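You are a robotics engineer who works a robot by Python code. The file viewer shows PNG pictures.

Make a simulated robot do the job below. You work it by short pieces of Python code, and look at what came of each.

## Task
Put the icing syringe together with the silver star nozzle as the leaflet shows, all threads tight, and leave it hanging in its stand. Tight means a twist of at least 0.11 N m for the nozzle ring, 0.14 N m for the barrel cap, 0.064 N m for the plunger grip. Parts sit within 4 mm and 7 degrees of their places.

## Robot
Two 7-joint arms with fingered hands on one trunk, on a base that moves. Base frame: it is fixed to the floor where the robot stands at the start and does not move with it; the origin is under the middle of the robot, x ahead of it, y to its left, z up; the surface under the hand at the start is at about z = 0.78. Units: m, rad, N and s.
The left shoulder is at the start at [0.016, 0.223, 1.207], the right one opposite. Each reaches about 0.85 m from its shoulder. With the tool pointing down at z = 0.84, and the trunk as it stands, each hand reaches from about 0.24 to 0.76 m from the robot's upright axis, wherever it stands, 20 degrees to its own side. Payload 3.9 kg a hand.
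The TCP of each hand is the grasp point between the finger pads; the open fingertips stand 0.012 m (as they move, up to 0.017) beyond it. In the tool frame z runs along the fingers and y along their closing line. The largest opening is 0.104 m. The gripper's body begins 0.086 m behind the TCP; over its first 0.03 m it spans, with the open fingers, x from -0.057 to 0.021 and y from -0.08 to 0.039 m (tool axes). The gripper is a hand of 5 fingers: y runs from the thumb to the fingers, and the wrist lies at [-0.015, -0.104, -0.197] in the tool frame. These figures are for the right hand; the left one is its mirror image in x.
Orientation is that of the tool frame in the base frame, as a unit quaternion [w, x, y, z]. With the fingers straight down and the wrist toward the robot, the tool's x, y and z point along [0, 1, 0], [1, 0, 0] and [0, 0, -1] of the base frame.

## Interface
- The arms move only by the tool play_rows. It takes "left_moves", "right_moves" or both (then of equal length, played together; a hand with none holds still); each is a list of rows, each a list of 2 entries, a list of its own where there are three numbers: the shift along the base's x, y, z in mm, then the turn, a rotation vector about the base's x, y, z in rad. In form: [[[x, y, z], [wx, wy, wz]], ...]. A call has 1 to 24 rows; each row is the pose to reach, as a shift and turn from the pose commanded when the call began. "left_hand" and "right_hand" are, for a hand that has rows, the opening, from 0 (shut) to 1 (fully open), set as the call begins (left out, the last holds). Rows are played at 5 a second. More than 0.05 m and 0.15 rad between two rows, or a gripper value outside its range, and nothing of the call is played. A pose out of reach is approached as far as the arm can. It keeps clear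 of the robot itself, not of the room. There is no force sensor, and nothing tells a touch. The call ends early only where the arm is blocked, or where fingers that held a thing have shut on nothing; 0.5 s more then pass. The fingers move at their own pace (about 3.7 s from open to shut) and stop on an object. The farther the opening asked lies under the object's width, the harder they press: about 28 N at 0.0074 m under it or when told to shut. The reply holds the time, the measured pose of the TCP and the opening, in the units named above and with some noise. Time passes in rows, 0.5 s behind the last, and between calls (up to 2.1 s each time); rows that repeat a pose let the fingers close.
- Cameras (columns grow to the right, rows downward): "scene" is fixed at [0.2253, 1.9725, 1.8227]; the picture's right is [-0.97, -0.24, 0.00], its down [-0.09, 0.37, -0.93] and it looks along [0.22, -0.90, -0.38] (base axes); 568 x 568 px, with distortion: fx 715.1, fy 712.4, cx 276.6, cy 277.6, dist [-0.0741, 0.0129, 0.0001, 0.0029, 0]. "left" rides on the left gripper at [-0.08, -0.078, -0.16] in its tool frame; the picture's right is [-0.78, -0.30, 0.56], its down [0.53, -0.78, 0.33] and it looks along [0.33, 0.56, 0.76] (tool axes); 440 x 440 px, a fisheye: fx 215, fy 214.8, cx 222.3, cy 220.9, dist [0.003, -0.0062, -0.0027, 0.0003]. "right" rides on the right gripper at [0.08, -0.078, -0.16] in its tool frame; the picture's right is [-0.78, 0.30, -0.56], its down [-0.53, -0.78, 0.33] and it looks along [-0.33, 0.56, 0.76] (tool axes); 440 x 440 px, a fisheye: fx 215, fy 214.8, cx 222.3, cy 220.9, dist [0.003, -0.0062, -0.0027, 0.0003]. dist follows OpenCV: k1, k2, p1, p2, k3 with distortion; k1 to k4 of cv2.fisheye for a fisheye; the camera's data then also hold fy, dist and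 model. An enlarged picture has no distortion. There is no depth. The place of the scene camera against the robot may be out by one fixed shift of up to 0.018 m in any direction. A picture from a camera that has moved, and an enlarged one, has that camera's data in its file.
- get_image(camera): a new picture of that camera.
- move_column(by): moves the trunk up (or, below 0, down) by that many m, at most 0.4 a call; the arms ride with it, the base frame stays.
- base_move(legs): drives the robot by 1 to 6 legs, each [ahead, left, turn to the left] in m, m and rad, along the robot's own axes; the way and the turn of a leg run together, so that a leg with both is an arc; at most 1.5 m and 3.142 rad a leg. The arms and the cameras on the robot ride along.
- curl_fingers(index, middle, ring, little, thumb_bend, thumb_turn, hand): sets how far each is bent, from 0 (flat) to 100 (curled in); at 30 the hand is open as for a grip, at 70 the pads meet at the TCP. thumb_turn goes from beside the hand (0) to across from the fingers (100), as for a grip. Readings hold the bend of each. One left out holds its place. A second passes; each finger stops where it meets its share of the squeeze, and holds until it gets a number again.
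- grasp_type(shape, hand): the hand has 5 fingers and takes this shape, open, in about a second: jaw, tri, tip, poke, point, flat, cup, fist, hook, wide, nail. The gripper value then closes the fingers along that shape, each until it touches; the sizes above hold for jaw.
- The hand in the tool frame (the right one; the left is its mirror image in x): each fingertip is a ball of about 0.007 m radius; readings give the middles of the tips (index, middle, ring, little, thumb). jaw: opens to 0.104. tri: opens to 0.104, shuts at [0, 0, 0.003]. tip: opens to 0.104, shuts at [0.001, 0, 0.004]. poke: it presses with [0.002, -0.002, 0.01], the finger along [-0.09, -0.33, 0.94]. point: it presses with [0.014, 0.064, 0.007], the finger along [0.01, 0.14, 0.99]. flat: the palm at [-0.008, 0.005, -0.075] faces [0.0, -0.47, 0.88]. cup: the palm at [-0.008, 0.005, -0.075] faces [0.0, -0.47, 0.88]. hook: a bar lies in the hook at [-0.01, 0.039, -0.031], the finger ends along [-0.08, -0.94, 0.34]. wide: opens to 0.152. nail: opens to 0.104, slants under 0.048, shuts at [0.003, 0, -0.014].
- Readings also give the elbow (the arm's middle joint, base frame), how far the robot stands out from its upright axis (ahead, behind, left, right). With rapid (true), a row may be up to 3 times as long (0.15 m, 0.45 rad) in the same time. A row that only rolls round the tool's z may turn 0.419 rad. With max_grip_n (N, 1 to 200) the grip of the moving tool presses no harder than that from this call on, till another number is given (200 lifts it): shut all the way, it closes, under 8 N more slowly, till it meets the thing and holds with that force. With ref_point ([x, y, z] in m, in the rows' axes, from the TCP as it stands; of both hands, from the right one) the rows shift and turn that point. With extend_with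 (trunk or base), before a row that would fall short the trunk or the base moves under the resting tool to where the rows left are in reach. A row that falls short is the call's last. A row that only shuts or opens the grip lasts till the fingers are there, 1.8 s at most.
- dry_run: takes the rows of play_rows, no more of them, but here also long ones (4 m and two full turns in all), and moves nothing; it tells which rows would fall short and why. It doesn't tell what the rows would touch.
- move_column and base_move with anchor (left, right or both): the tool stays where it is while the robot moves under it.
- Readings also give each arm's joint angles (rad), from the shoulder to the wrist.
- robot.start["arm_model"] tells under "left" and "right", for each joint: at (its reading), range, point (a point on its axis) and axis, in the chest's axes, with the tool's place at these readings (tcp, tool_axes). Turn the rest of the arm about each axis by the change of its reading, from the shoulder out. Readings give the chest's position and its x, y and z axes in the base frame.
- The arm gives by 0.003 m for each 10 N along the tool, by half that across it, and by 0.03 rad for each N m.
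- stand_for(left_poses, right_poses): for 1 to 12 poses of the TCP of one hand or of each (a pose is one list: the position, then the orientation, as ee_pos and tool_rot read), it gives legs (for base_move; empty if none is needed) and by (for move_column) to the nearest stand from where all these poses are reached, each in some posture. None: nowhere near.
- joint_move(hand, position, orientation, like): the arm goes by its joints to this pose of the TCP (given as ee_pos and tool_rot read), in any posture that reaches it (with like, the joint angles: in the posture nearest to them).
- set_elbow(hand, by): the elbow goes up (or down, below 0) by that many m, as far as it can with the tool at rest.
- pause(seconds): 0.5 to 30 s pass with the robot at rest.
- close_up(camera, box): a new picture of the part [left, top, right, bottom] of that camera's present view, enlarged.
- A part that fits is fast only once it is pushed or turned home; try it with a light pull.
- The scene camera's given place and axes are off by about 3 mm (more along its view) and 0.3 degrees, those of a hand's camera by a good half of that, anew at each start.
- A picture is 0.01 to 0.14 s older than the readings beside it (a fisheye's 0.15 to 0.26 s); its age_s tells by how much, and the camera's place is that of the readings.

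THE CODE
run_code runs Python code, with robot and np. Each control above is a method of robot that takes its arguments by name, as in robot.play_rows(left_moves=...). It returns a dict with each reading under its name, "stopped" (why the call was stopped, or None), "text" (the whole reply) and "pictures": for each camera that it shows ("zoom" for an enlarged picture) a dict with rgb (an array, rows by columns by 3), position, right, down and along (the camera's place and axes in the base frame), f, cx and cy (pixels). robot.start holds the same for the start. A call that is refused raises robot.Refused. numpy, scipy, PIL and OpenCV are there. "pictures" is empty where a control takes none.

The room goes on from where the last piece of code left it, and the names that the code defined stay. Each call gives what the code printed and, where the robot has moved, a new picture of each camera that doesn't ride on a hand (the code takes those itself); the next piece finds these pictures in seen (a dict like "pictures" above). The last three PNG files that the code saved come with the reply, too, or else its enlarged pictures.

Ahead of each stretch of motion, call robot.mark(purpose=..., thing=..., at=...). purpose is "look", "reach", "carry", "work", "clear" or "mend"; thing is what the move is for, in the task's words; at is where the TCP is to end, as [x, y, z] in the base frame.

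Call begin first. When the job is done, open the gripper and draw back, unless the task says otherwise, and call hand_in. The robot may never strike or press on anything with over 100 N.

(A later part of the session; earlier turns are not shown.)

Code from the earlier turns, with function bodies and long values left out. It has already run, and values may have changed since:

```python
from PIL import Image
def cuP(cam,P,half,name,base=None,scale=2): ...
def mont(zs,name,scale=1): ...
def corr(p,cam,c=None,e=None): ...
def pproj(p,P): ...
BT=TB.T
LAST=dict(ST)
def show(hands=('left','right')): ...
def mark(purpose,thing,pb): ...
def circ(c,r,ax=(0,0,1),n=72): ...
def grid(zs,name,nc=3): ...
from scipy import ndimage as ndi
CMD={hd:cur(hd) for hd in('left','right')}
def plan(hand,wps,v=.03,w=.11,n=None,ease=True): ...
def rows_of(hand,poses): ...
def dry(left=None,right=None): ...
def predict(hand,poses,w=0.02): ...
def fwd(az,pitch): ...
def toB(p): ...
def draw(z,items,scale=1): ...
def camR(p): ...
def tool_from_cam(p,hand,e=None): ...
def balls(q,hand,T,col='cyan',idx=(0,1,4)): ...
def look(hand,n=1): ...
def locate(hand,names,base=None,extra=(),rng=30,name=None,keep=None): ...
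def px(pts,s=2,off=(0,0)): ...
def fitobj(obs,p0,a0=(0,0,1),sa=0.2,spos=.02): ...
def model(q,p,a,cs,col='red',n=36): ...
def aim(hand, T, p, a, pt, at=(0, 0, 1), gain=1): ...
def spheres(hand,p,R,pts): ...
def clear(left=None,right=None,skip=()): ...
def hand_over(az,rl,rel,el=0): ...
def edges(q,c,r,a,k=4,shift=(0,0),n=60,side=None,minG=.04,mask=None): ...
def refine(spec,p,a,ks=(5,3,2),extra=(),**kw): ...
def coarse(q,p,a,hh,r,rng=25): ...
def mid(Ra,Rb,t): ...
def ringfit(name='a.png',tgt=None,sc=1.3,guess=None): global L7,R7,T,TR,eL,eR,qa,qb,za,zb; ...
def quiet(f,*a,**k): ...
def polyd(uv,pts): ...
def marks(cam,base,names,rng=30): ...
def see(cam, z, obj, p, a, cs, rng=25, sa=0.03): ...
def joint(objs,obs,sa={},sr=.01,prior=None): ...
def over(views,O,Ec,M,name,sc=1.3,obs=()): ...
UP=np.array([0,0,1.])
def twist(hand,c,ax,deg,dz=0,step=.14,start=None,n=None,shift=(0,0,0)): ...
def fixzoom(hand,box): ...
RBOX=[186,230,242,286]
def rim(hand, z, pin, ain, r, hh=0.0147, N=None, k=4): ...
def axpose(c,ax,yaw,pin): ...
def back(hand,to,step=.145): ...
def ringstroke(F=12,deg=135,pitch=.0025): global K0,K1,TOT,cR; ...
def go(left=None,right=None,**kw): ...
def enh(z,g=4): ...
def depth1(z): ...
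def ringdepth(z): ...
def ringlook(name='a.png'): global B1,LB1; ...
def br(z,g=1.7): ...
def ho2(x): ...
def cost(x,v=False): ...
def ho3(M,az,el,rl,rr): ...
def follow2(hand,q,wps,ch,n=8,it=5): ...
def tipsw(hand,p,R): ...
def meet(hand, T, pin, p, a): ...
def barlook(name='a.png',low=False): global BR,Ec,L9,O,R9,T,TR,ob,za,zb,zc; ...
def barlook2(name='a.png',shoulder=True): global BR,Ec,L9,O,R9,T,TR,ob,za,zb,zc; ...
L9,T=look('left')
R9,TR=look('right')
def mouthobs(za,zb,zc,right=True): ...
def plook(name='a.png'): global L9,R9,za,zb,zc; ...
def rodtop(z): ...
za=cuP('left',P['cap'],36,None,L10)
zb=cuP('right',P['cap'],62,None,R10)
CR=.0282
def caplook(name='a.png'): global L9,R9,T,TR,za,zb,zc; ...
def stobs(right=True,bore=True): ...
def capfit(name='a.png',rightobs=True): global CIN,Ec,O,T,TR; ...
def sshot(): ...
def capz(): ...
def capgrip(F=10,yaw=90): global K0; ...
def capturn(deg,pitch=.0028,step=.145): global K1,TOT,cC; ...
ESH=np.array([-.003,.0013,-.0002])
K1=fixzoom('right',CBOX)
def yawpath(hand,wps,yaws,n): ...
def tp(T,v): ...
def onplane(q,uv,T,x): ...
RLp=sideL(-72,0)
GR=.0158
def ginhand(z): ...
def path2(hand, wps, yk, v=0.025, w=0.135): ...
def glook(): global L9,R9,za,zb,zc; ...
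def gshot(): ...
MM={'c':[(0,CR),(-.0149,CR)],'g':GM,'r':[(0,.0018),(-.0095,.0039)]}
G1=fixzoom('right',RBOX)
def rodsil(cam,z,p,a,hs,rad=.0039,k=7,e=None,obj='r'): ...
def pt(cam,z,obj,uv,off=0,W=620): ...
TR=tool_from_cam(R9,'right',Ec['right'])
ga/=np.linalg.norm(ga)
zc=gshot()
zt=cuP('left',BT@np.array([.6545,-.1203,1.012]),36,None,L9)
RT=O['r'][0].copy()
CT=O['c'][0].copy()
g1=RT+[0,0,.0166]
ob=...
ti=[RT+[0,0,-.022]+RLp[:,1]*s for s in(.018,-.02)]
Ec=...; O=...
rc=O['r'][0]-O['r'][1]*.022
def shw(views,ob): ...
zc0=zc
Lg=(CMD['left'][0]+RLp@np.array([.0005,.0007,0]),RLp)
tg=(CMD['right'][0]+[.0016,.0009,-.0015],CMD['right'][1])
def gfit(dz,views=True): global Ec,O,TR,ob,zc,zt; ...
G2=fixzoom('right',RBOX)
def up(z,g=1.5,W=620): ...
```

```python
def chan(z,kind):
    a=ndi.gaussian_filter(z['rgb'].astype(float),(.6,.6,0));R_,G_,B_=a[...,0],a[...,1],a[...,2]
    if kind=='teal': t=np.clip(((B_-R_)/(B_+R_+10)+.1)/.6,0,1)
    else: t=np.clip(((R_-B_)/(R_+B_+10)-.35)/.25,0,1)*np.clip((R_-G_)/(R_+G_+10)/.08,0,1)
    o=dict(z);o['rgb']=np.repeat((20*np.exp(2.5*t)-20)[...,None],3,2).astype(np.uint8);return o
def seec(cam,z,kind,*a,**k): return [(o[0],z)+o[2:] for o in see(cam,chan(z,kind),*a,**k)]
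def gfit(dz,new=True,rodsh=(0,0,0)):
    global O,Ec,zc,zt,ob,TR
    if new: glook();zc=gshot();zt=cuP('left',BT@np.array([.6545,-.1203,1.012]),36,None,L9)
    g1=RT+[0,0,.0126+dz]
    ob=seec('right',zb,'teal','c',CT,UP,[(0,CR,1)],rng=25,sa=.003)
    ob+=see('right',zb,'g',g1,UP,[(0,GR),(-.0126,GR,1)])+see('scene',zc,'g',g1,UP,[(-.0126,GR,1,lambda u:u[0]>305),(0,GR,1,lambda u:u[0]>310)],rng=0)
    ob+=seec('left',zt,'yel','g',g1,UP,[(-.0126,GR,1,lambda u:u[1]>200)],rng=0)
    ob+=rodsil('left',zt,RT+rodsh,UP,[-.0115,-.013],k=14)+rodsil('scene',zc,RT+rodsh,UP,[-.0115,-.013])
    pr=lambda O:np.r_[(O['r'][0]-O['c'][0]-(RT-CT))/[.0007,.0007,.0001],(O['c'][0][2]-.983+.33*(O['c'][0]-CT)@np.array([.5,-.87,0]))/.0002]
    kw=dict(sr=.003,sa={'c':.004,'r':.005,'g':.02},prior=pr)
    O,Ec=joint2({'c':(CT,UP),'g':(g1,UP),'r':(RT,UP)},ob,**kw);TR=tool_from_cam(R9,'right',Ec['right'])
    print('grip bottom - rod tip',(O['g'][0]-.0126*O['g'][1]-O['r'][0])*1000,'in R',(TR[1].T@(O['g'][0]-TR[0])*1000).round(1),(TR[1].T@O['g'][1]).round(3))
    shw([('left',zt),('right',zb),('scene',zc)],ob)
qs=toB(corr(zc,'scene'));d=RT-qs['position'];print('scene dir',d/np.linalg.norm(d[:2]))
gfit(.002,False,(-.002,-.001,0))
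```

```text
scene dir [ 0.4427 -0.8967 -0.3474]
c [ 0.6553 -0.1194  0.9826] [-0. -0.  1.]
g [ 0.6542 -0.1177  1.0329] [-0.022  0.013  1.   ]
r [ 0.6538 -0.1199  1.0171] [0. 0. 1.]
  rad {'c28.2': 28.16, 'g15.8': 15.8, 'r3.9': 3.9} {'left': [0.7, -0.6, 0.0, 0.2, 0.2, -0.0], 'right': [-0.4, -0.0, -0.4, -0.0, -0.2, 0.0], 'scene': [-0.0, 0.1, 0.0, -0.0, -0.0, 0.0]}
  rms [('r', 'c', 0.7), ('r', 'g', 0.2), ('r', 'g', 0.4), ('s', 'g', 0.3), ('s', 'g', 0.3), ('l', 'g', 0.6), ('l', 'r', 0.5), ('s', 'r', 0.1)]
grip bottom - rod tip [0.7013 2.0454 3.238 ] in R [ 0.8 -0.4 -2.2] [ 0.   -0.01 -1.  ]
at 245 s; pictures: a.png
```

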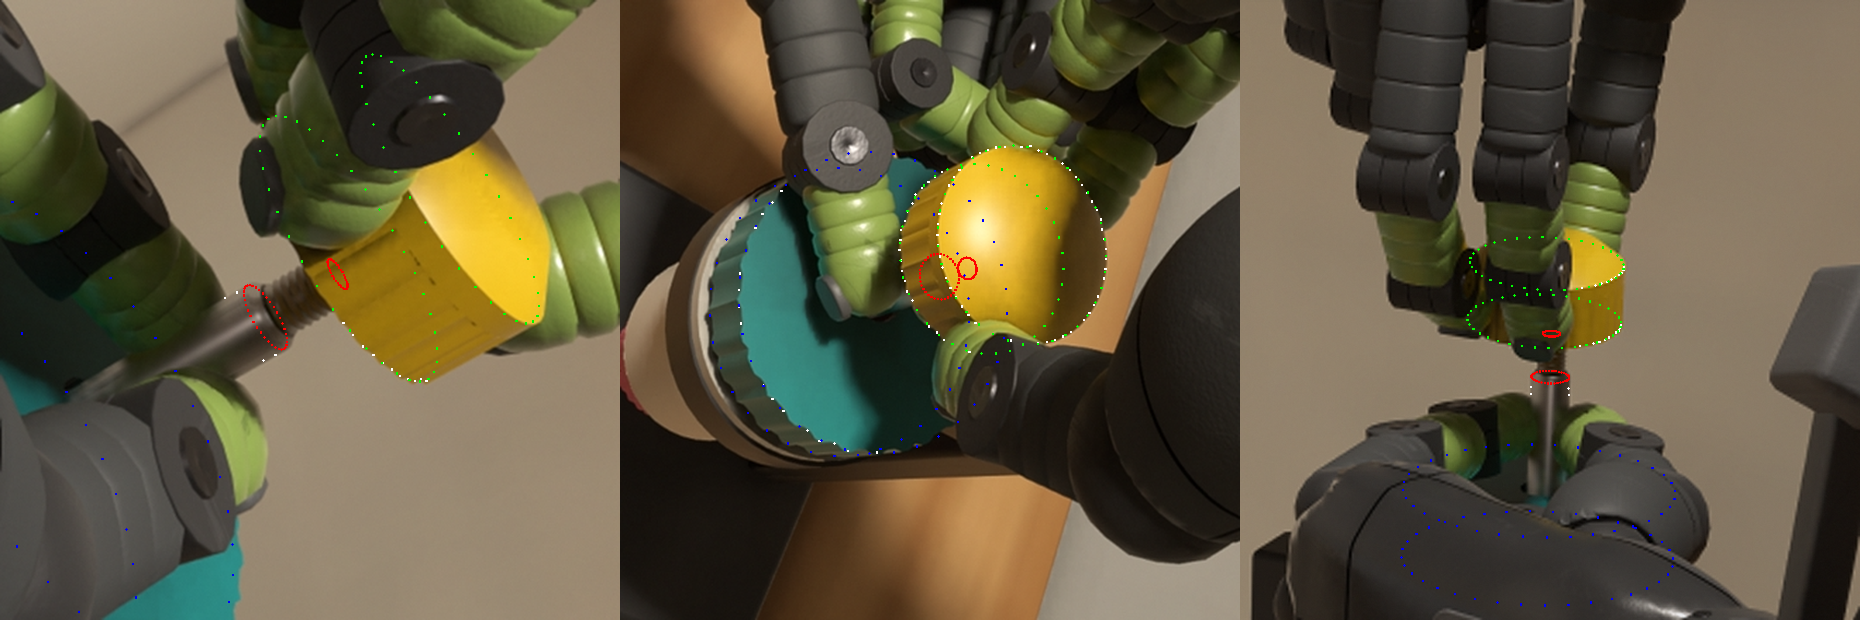

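```python
Lg=(CMD['left'][0]+RLp@np.array([0,.0015,0]),RLp)
gb=O['g'][0]-.0126*O['g'][1]
tg=aim('right',TR,gb,O['g'][1],np.array([.6553,-.1191,1.0173]))
mark('carry','plunger grip',tg[0]-[0,0,.005])
go(left=plan('left',[Lg],n=2)+[Lg],right=plan('right',[tg],n=3))
print((np.array(LAST['left_fingertips'])[[0,4]]*1000).round(1).tolist(),(np.array(LAST['right_fingertips'])[[0,1,4]]*1000).round(1).tolist())
gfit(0)
```

```text
l m-c [-0.1  0.   0.3] [ 0.6 -1.9  5.1] w 0.002 el [0.42 0.32 0.89] [0.698, -2.094]
r m-c [-0.1  0.8  0.7] [ 5.1 -4.3 -0.1] w 0.0195 el [ 0.38 -0.24  1.15] [3.84, -0.349]
[[-2.2, 5.9, 3.9], [-0.1, -11.5, 3.2]] [[10.5, 18.5, 4.4], [-8.7, 17.1, 4.0], [0.1, -19.7, 2.8]]
c [ 0.6554 -0.1199  0.9824] [-0. -0.  1.]
g [ 0.6555 -0.1198  1.0301] [-0.007 -0.001  1.   ]
r [ 0.6552 -0.1197  1.0169] [0. 0. 1.]
  rad {'c28.2': 28.18, 'g15.8': 15.81, 'r3.9': 3.9} {'left': [-0.1, -0.5, 0.1, 0.1, -0.0, -0.0], 'right': [-0.5, 0.0, -0.1, -0.0, -0.2, 0.0], 'scene': [0.0, -0.0, -0.0, 0.0, 0.0, 0.0]}
  rms [('r', 'c', 0.7), ('r', 'g', 0.2), ('r', 'g', 0.6), ('s', 'g', 0.2), ('s', 'g', 0.3), ('l', 'g', 0.1), ('l', 'r', 0.2), ('s', 'r', 0.1)]
grip bottom - rod tip [ 0.4015 -0.037   0.5695] in R [ 0.6 -0.4 -1.6] [ 0.006 -0.012 -1.   ]
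at 246 s; pictures: scene, a.png
```

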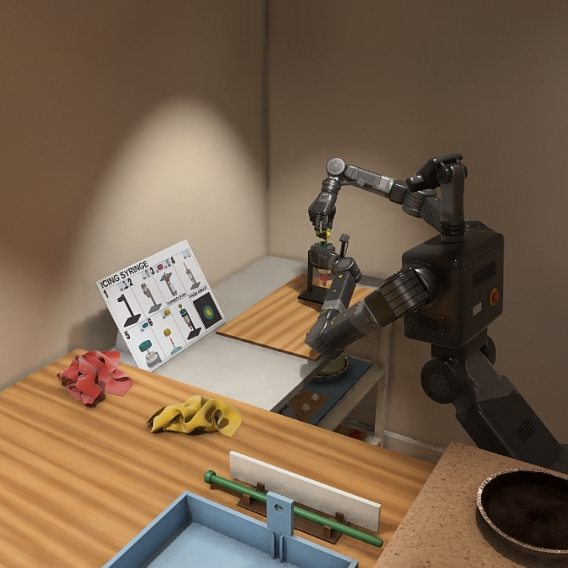

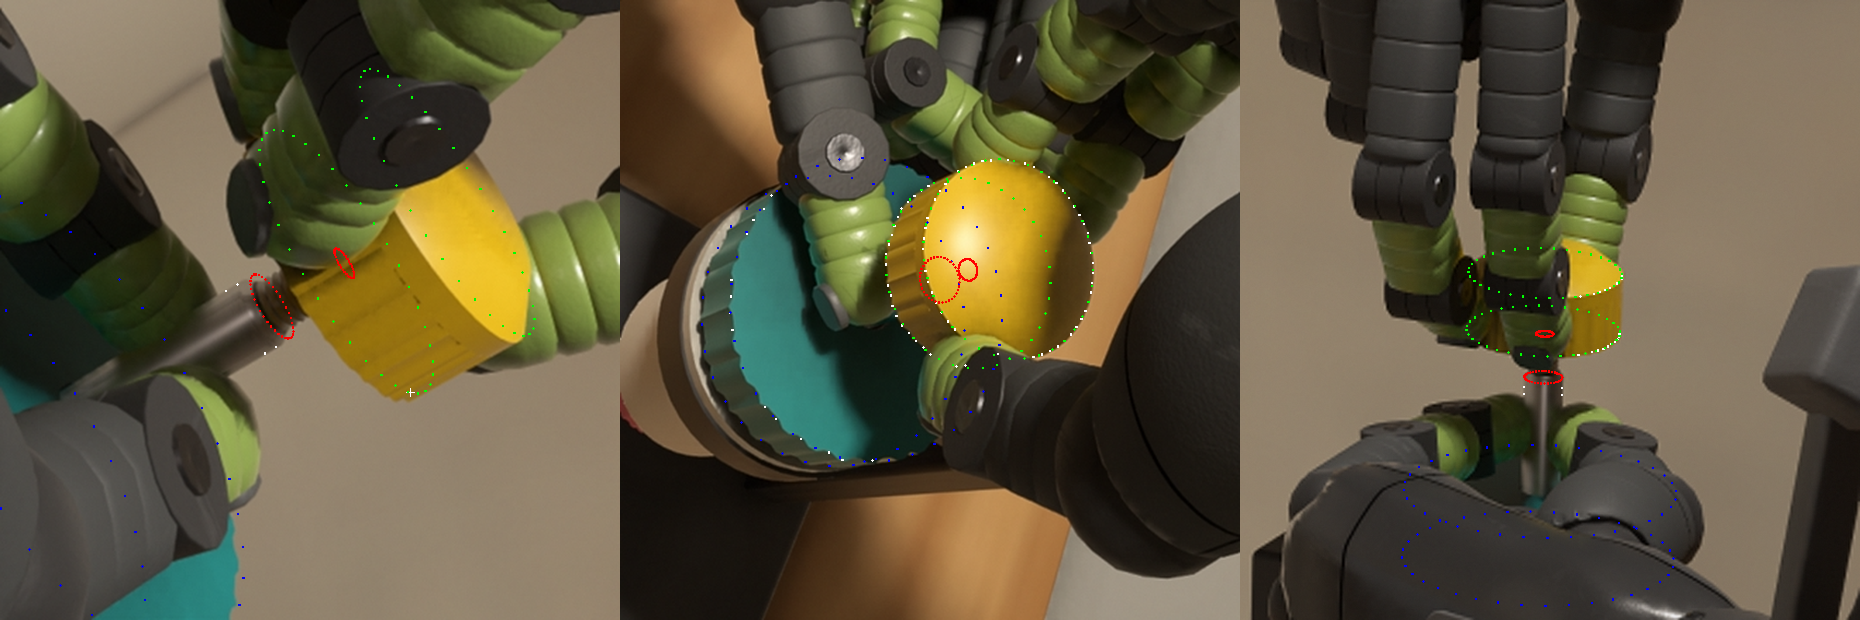

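```python
def gz(z=None):
    z=z or gshot();q=toB(corr(z,'scene'));a=ndi.gaussian_filter(z['rgb'].astype(float),(.6,.6,0));R_,G_,B_=a[...,0],a[...,1],a[...,2]
    m=((R_-B_)/(R_+B_+10)>.5)&((R_-G_)/(R_+G_+10)>.07);m=ndi.binary_opening(m,iterations=2)
    cols=np.where(m.any(0))[0];low=np.array([np.where(m[:,c])[0].max()+.5 for c in cols]);rt=np.array([-.8967,-.4427,0]);best=(-1,)
    for dx in np.arange(-.003,.0031,.0001):
        uv=pproj(q,circ(np.array([.6553,-.1195,1.012])+rt*dx,GR-.0002,UP,180));uv=uv[uv[:,1]>uv[:,1].mean()-1];uv=uv[np.argsort(uv[:,0])]
        r=low-np.interp(cols,uv[:,0],uv[:,1]);out=(cols<uv[0,0]-1.5)|(cols>uv[-1,0]+1.5)
        for dv in np.arange(-40,40,.2):
            s=np.exp(-((r-dv)/1.)**2).sum()-2*(r-dv>2.5).sum()-3*out.sum()
            if s>best[0]: best=(s,dx,dv)
    k=(pproj(q,np.array([.6553,-.1195,1.011]))-pproj(q,np.array([.6553,-.1195,1.012])))[0,1]
    print('grip bottom z',round(1012-best[2]/k,2),'side',round(best[1]*1000,1),'score',round(best[0]));return z
gz(zc);zc0=zc
go(right=plan('right',[(CMD['right'][0]+[-.0002,0,-.0055],None)],n=4))
z1=gz();print(CMD['right'][0],(np.array(LAST['left_fingertips'])[[0,4]]*1000).round(1).tolist(),(np.array(LAST['right_fingertips'])[[0,1,4]]*1000).round(1).tolist())
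LB=[205,215,285,295]
grid([up(z1),up(fixzoom('left',LB)),up(ginhand(fixzoom('right',RBOX)))],'b.png')
```

```text
grip bottom z 1017.49 side 0.2 score 30
r m-c [-1.1  1.6  1.2] [ 5.1 -4.3 -0.1] w 0.0193 el [ 0.38 -0.25  1.15] [3.84, -0.349]
grip bottom z 1012.14 side 0.2 score 29
[ 0.6584 -0.1205  1.0204] [[-2.2, 5.9, 3.9], [-0.1, -11.5, 3.2]] [[10.5, 18.5, 4.4], [-8.7, 17.1, 4.0], [0.1, -19.7, 2.8]]
grip in tool [ 0.7 -0.4 -1.9] [ 0.007 -0.012 -1.   ]
at 247 s; pictures: scene, b.png
```

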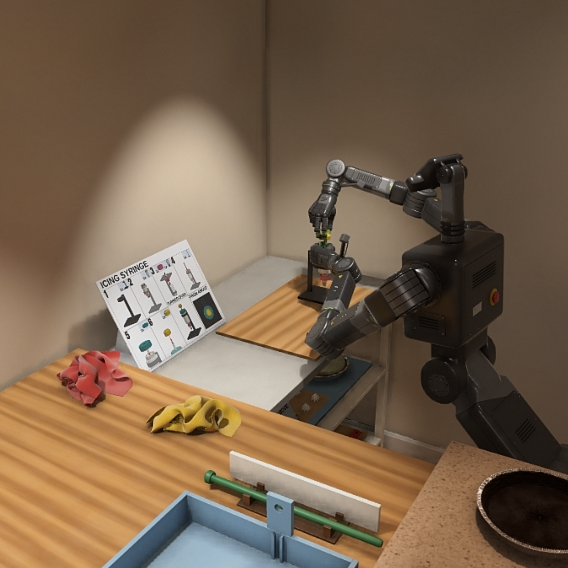

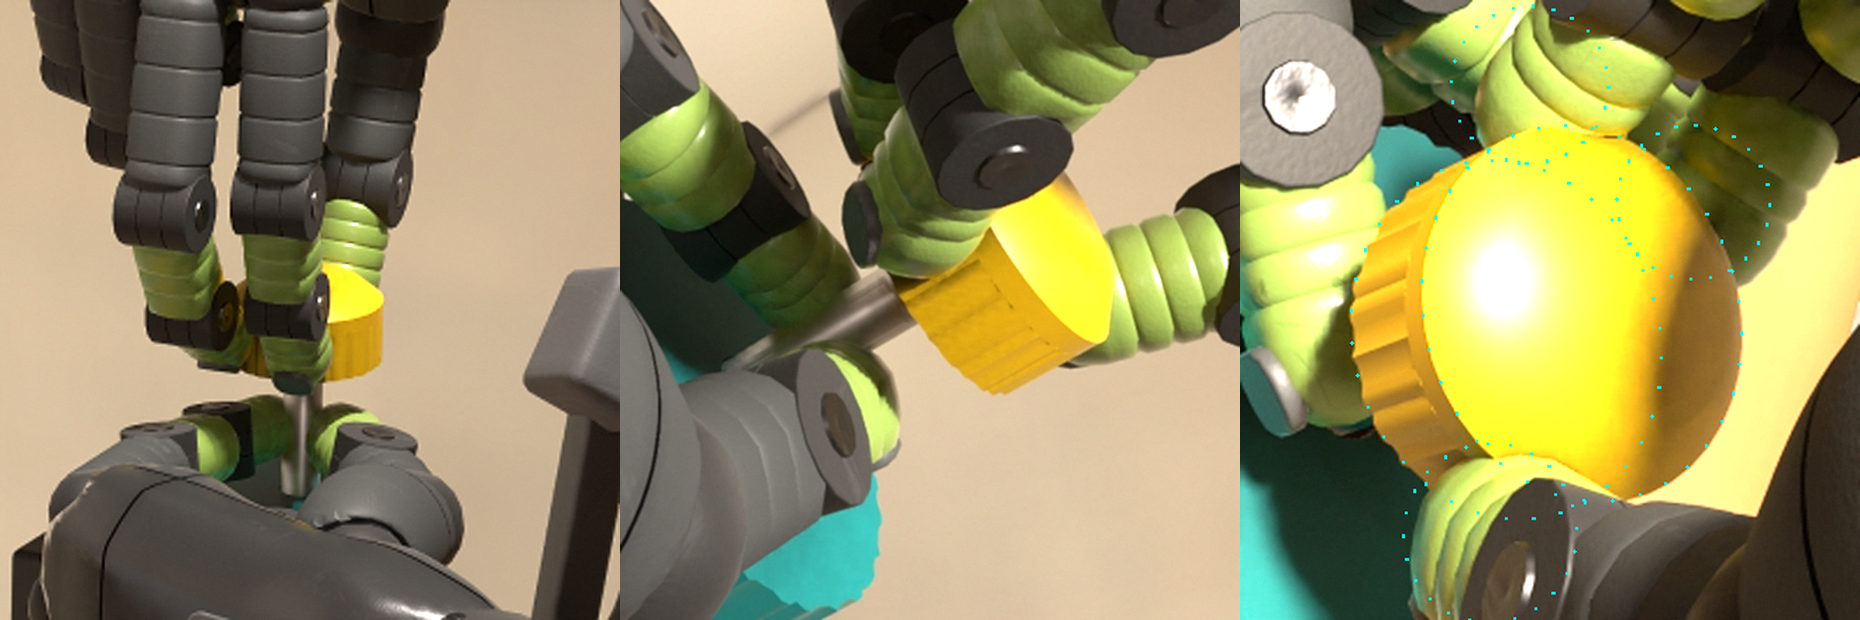

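```python
def tips(): print((np.array(LAST['left_fingertips'])[[0,4]]*1000).round(1).tolist(),(np.array(LAST['right_fingertips'])[[0,1,4]]*1000).round(1).tolist(),'cmd',CMD['right'][0].round(4))
go(right=plan('right',[(CMD['right'][0]+[0,0,-.003],None)],n=2))
z1=gz();tips();K0=fixzoom('right',RBOX)
grid([up(z1),up(fixzoom('left',LB)),up(ginhand(K0))],'b.png')
```

```text
r m-c [-1.2  1.7  3.7] [ 9.6 -7.7 -2. ] w 0.019 el [ 0.38 -0.24  1.16] [3.84, -0.349]
grip bottom z 1011.95 side 0.6 score 35
[[-2.2, 5.9, 3.9], [-0.1, -11.5, 3.2]] [[10.5, 18.5, 4.4], [-9.9, 15.6, 3.7], [0.1, -19.7, 2.8]] cmd [ 0.6584 -0.1205  1.0174]
grip in tool [ 0.7 -0.4 -2.2] [ 0.007 -0.01  -1.   ]
at 247 s; pictures: scene, b.png
```

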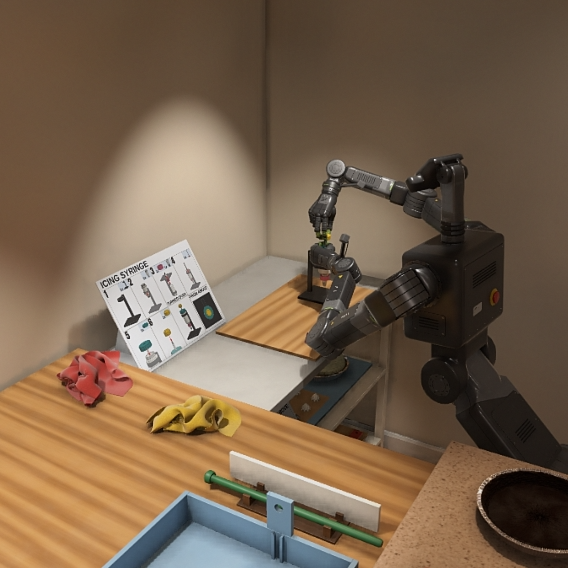

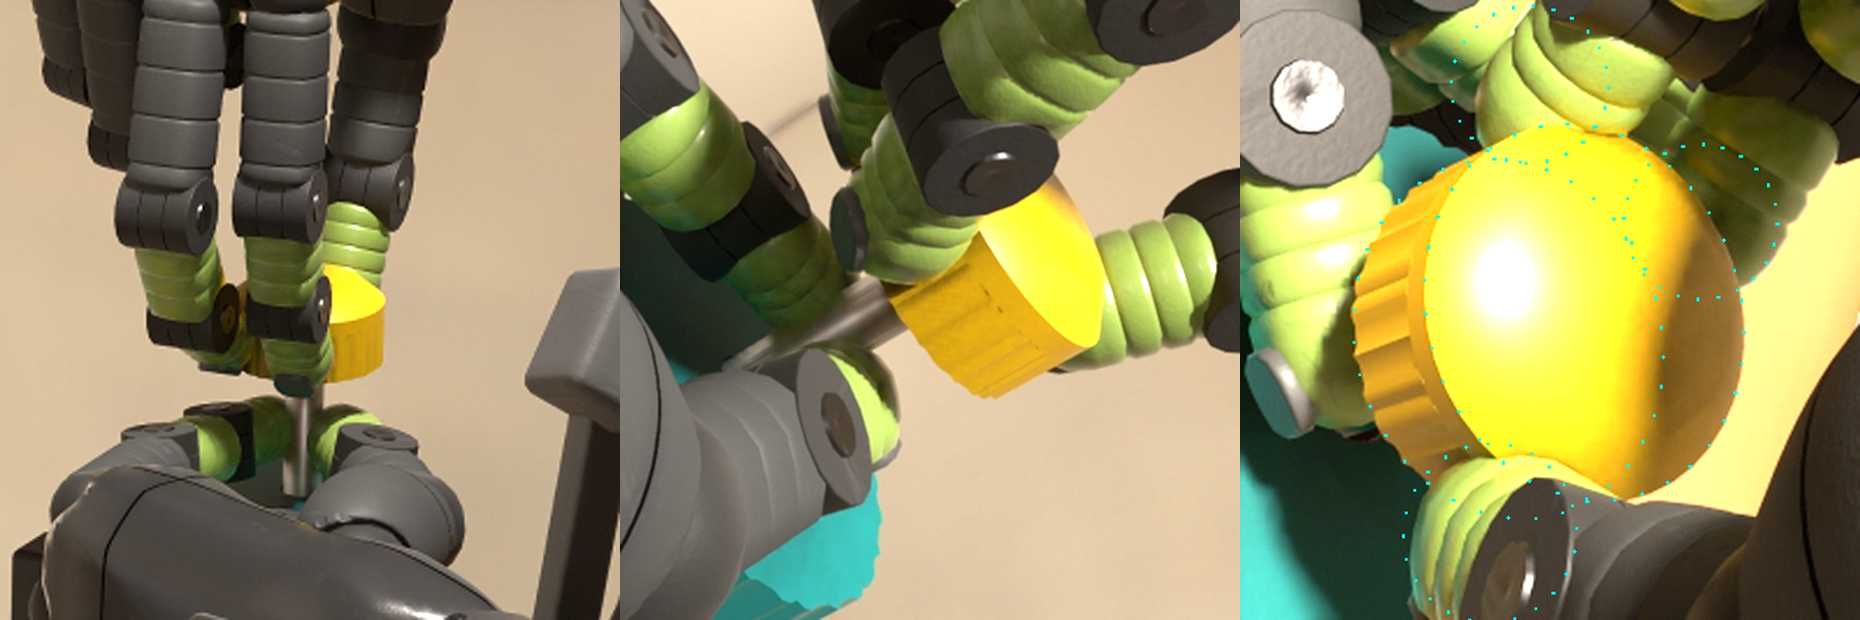

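```python
GIN=np.array([.0006,-.0003,-.002]);GT=0
def knurl(z):
    q=toB(corr(z,'right'));Tt=tool_from_cam(z,'right');p=Tt[0]+Tt[1]@GIN;a=-Tt[1][:,2]
    p=quiet(coarse,q,p,a,0,GR,30);p,a=quiet(refine,[(q,0,GR),(q,-.0126,GR,1)],p,a,sa=.02,spos=.003)
    u=Tt[1][:,0]-a*(a@Tt[1][:,0]);u/=np.linalg.norm(u);v=np.cross(a,u);th=np.radians(np.arange(-20,50,.25))
    X=p+np.arange(-.011,-.005,.0005)[:,None,None]*a+(GR-.0003)*(np.cos(th)[None,:,None]*u+np.sin(th)[None,:,None]*v)
    S=ndi.map_coordinates(np.log(z['rgb'][...,0].astype(float)+20),pproj(q,X.reshape(-1,3))[:,::-1].T,order=1).reshape(-1,len(th)).mean(0)
    S=(S-ndi.gaussian_filter1d(S,30))*np.hanning(len(S));Ns=np.arange(16,40);F=np.array([(S*np.exp(-1j*n*th)).sum() for n in Ns]);N=GN or Ns[np.abs(F).argmax()]
    print('knurl N',N,Ns[np.abs(F).argmax()],'phase',round(-np.degrees(np.angle(F[N-16]))/N,2),'amp',round(abs(F[N-16]),2),'in tool',(Tt[1].T@(p-Tt[0])*1000).round(1),(Tt[1].T@a).round(3))
GN=None;knurl(K0)
def gturn(deg,dz,step=.145):
    global GT,K1,z1
    c=CMD['right'][0]+CMD['right'][1]@GIN
    go(right=twist('right',c,UP,-deg,dz,shift=ESH*deg/185,step=step));GT+=deg
    z1=gz();K1=fixzoom('right',RBOX);knurl(K1);tips();print('total',GT)
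    grid([up(z1),up(fixzoom('left',LB)),up(sshot()),up(K0,1.3),up(K1,1.8),up(fixzoom('right',[150,200,270,320]))],'b.png')
GP0=CMD['right']
st=twist('right',GP0[0]+GP0[1]@GIN,UP,-185,0,shift=ESH,step=.145);clear(right=st,skip=('grip',));predict('right',st,0);dry(right=st)
```

```text
knurl N 30 30 phase -5.33 amp 5.41 in tool [ 0.7 -0.4 -2.2] [ 0.006 -0.01  -1.   ]
{'r:wall': (42, 11, 8), 'r:hung': (53, 3, 23), 'r:rod': (31, 10, 16), 'hands': (21, 3, 2)}
   right n 24 err/margin/travel [0.    0.011 4.438] q [ 2.01  0.31 -1.8   1.16  1.41 -2.    2.2 ]
right n 24 err 0.0 margin 0.12 elbow min [ 0.299 -0.31   1.152] end [ 0.389 -0.175  1.231] wrist min [ 0.554 -0.223  1.216] end [ 0.647 -0.017  1.216] q [ 2.11  0.28 -1.99  1.16  1.57 -1.88  2.2 ]
dry: ['right hand would fall short: row 23, 24 (row 23: joint 5, 6 at its end (1 is at the shoulder); short by 0.002 m and 2.601 rad; another posture of the arm reaches the last pose; with extend_with the robot looks for a place from which the rows are in reach)']
at 247 s; pictures: scene
```

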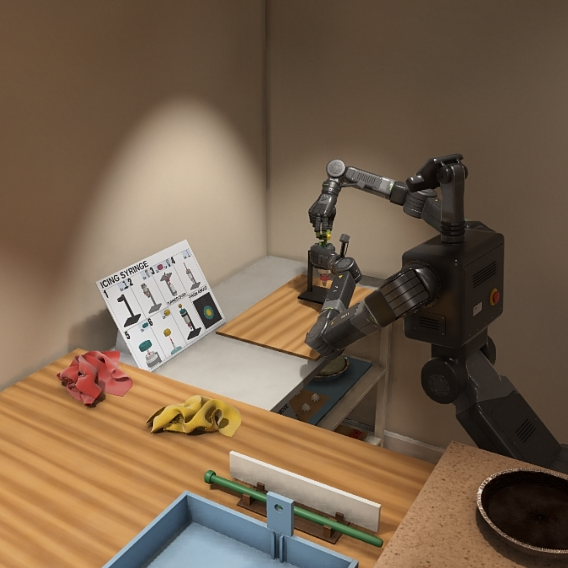

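```python
print(np.array([r[1] for r in rows_of('right',st)])[-4:])
_rows_of=rows_of
def rows_of(hand,ps):
    o=_rows_of(hand,ps);prev=np.zeros(3)
    for r in o:
        w=np.array(r[1]);n=np.linalg.norm(w)
        if n>1:
            w2=w*(1-2*np.pi/n)
            if np.linalg.norm(w2-prev)<np.linalg.norm(w-prev): w=w2
        r[1]=[float(x) for x in w];prev=w
    return o
dry(right=st)
```

```text
[[-0.     -0.     -2.8779]
 [-0.      0.     -3.0183]
 [ 0.      0.      3.1245]
 [-0.     -0.      3.0543]]
dry: ['every row is in reach']
at 247 s; pictures: scene
```

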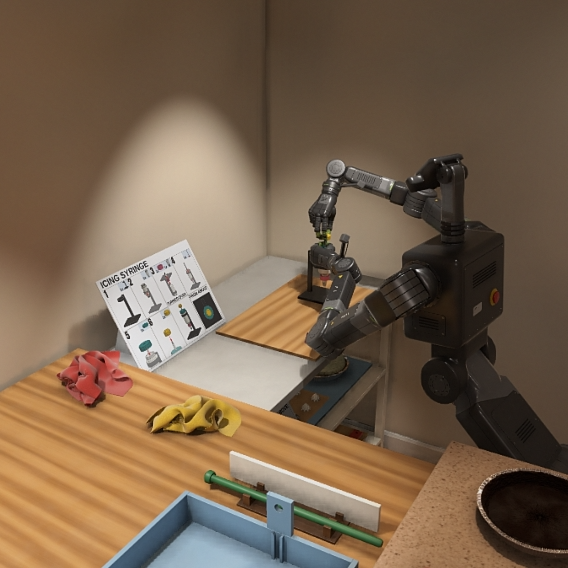

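```python
GN=30
mark('work','plunger grip',CMD['right'][0])
gturn(185,.0005)
```

```text
r m-c [-0.3 -0.   2.2] [-8.7  4.8  0. ] w 0.0196 el [ 0.39 -0.17  1.24] [0.698, -3.665]
grip bottom z 1011.38 side 0.2 score 54
knurl N 30 30 phase -5.16 amp 1.69 in tool [ 0.3 -1.2 -3. ] [-0.005 -0.008 -1.   ]
[[-2.2, 5.9, 3.9], [-0.4, -10.6, 1.8]] [[7.5, 16.6, 3.9], [-7.6, 16.0, 4.2], [-0.8, -21.6, 3.3]] cmd [ 0.6542 -0.1197  1.0177]
total 185
at 252 s; pictures: scene, b.png
```

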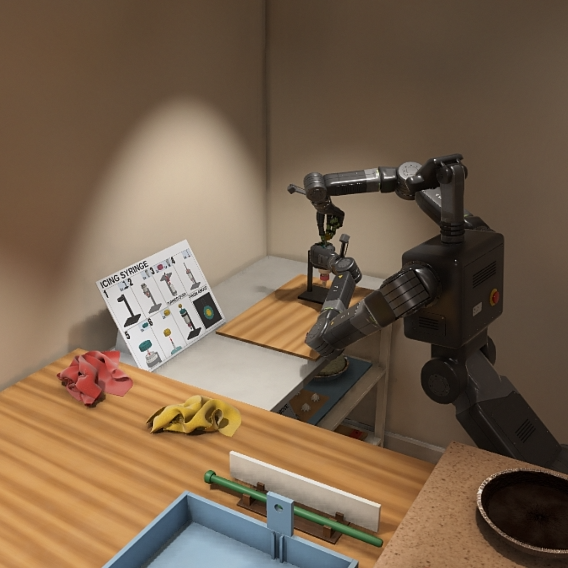

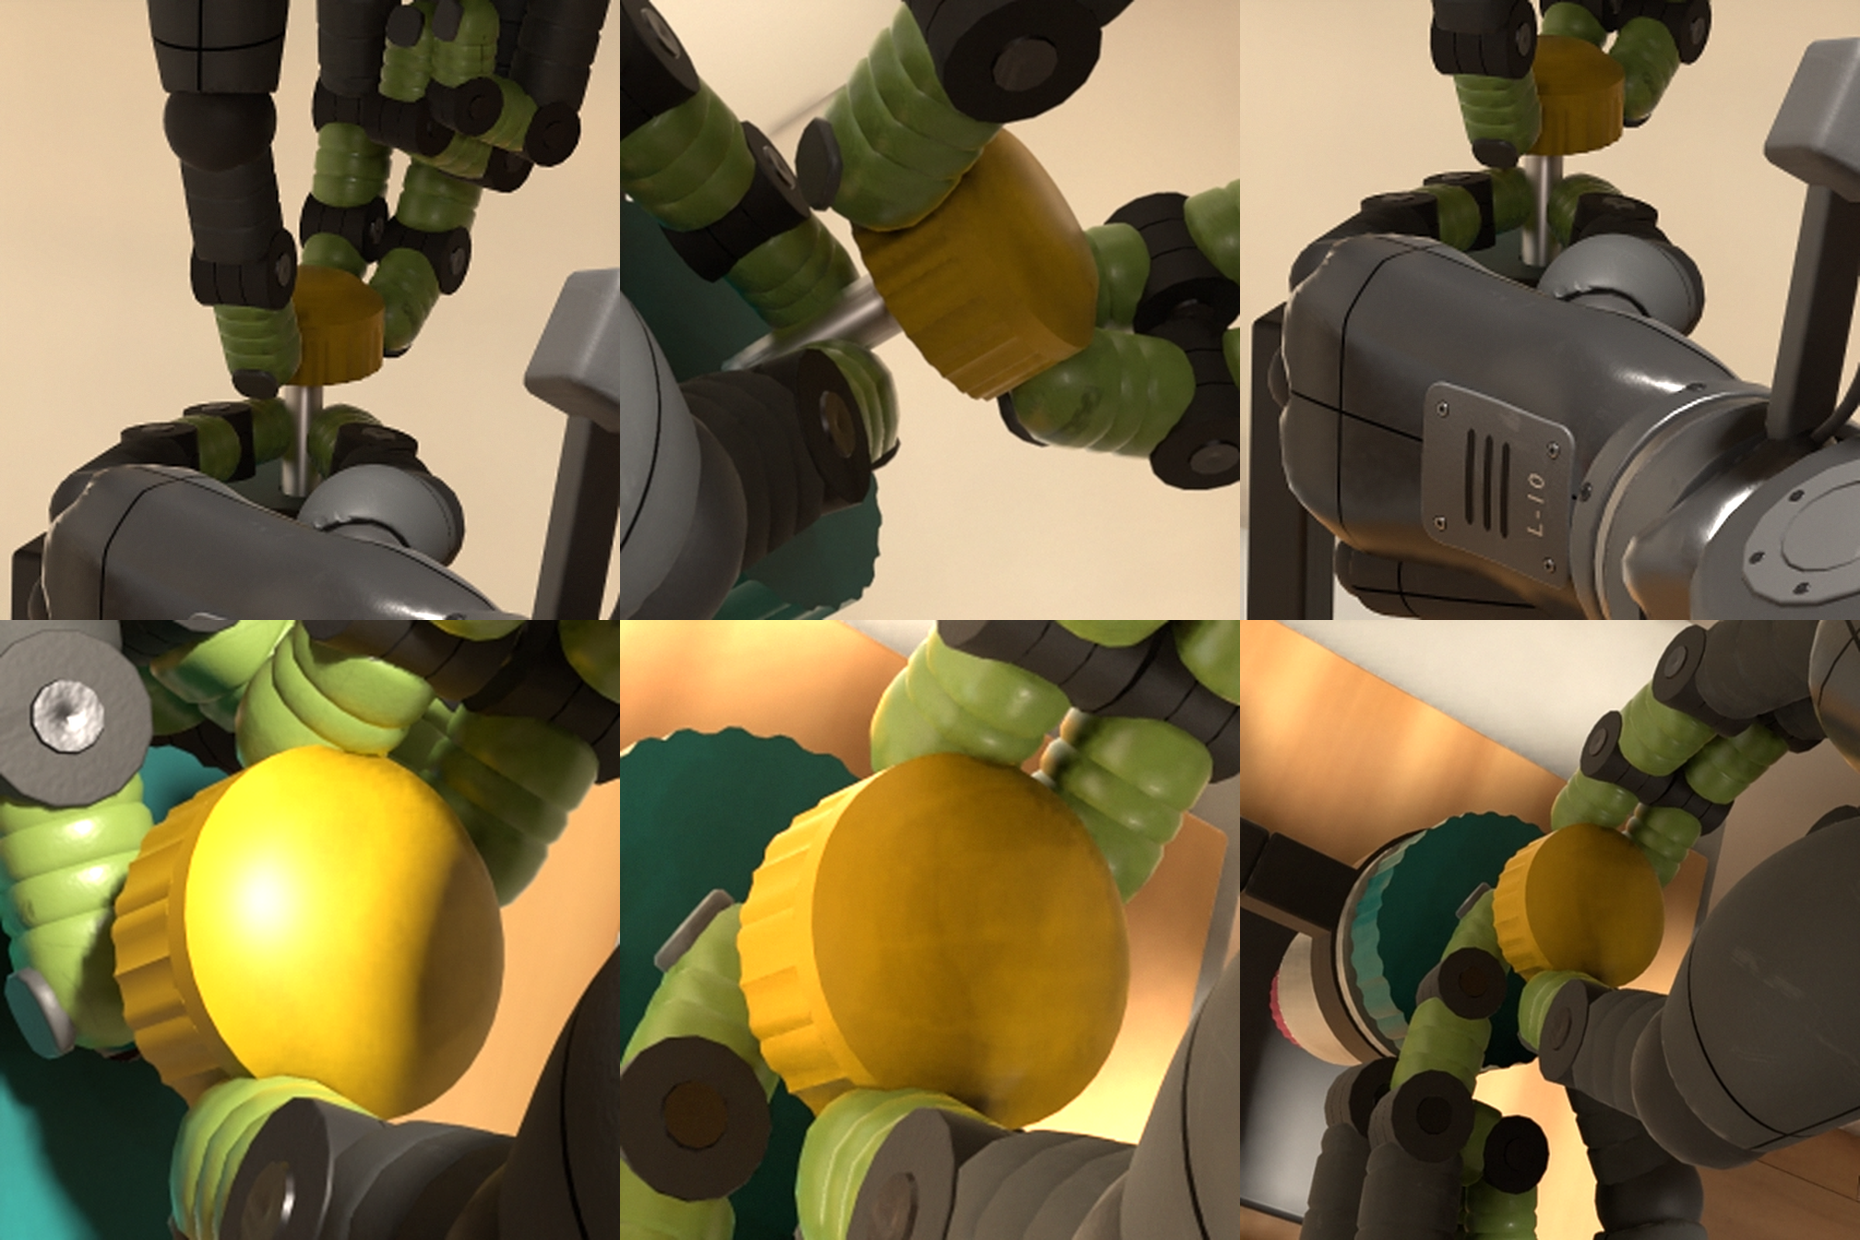

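```python
def ggrip(zb_,F=6,yaw=90):
    global K0
    go(right=[(np.r_[CMD['right'][0][:2],max(CMD['right'][0][2],zb_+.0085)],CMD['right'][1])],right_hand=.41)
    to=(np.r_[GP0[0][:2],zb_+.009],GP0[1])
    if yaw!=90: to=twist('right',to[0]+to[1]@GIN,UP,yaw-90,0,start=to,shift=ESH*(90-yaw)/185)[-1]
    go(right=back('right',to))
    go(right=[CMD['right']],right_hand=0,max_grip_n=F)
    K0=fixzoom('right',RBOX);gz();knurl(K0);tips()
ggrip(1.0114)
grid([up(gshot()),up(fixzoom('left',LB)),up(K0,1.3)],'b.png')
```

```text
r m-c [-0.7  0.2  0.4] [-6.5  3.   0. ] w 0.0261 el [ 0.38 -0.17  1.24] [0.698, -3.665]
r m-c [-0.5  1.5  0.9] [12.7 -1.2 -0.1] w 0.043 el [ 0.38 -0.25  1.16] [3.84, -0.349]
r m-c [-0.5  1.6  0.9] [10.7 -1.5 -4.1] w 0.0218 el [ 0.38 -0.24  1.15] [3.84, -0.349]
grip bottom z 1011.81 side -0.0 score 28
knurl N 30 29 phase 3.06 amp 5.68 in tool [ 0.4 -1.2 -2.9] [ 0.002 -0.008 -1.   ]
[[-1.8, 5.9, 4.1], [-0.4, -10.6, 1.8]] [[8.6, 18.2, 4.7], [-8.9, 17.5, 3.7], [0.2, -22.1, 3.3]] cmd [ 0.6584 -0.1205  1.0204]
at 260 s; pictures: scene, b.png
```

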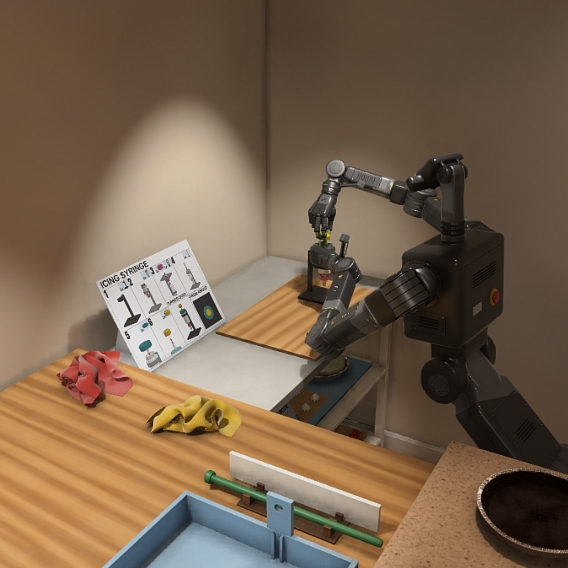

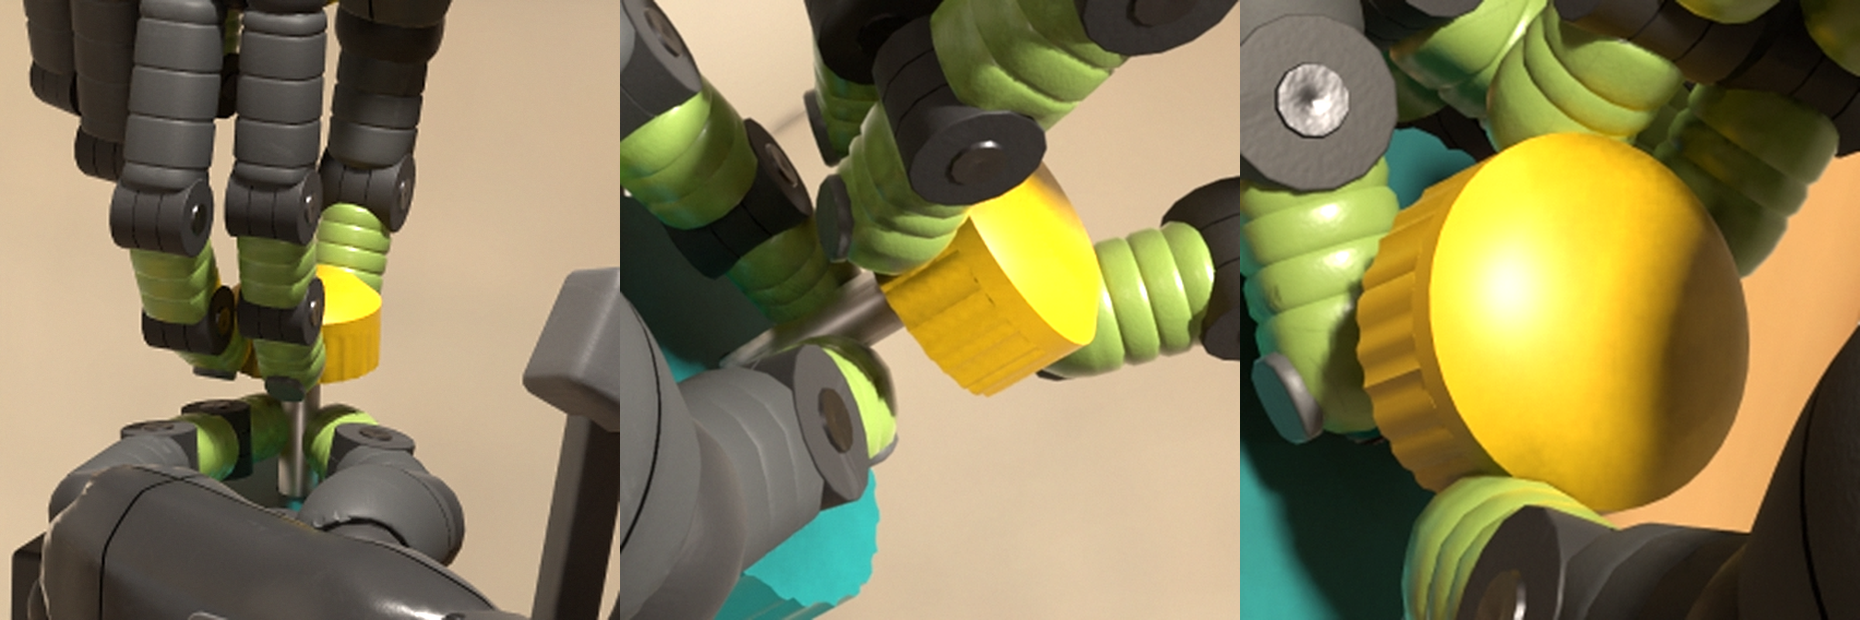

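```python
def gturn(deg,dz,step=.145,press=0):
    global GT,K1,z1
    c=CMD['right'][0]+CMD['right'][1]@GIN
    go(right=[(p-UP*press,R) for p,R in twist('right',c,UP,-deg,dz,shift=ESH*deg/185,step=step)]);GT+=deg
    z1=gz();K1=fixzoom('right',RBOX);knurl(K1);tips();print('total',GT)
    grid([up(z1),up(fixzoom('left',LB)),up(sshot()),up(K0,1.3),up(K1,1.8),up(fixzoom('right',[150,200,270,320]))],'b.png')
gturn(185,-.0004,press=.001)
```

```text
r m-c [-0.1  1.7  1.5] [-4.3  1.2  0. ] w 0.0229 el [ 0.39 -0.17  1.24] [0.698, -3.665]
grip bottom z 1010.81 side -0.7 score 64
knurl N 30 29 phase 3.19 amp 1.65 in tool [ 0.4 -1.2 -3.1] [-0.006 -0.009 -1.   ]
[[-1.1, 5.9, 3.3], [-1.8, -9.8, 2.5]] [[9.3, 18.1, 3.6], [-8.9, 16.8, 4.7], [1.1, -22.4, 2.6]] cmd [ 0.6542 -0.1197  1.0188]
total 370
at 266 s; pictures: scene, b.png
```

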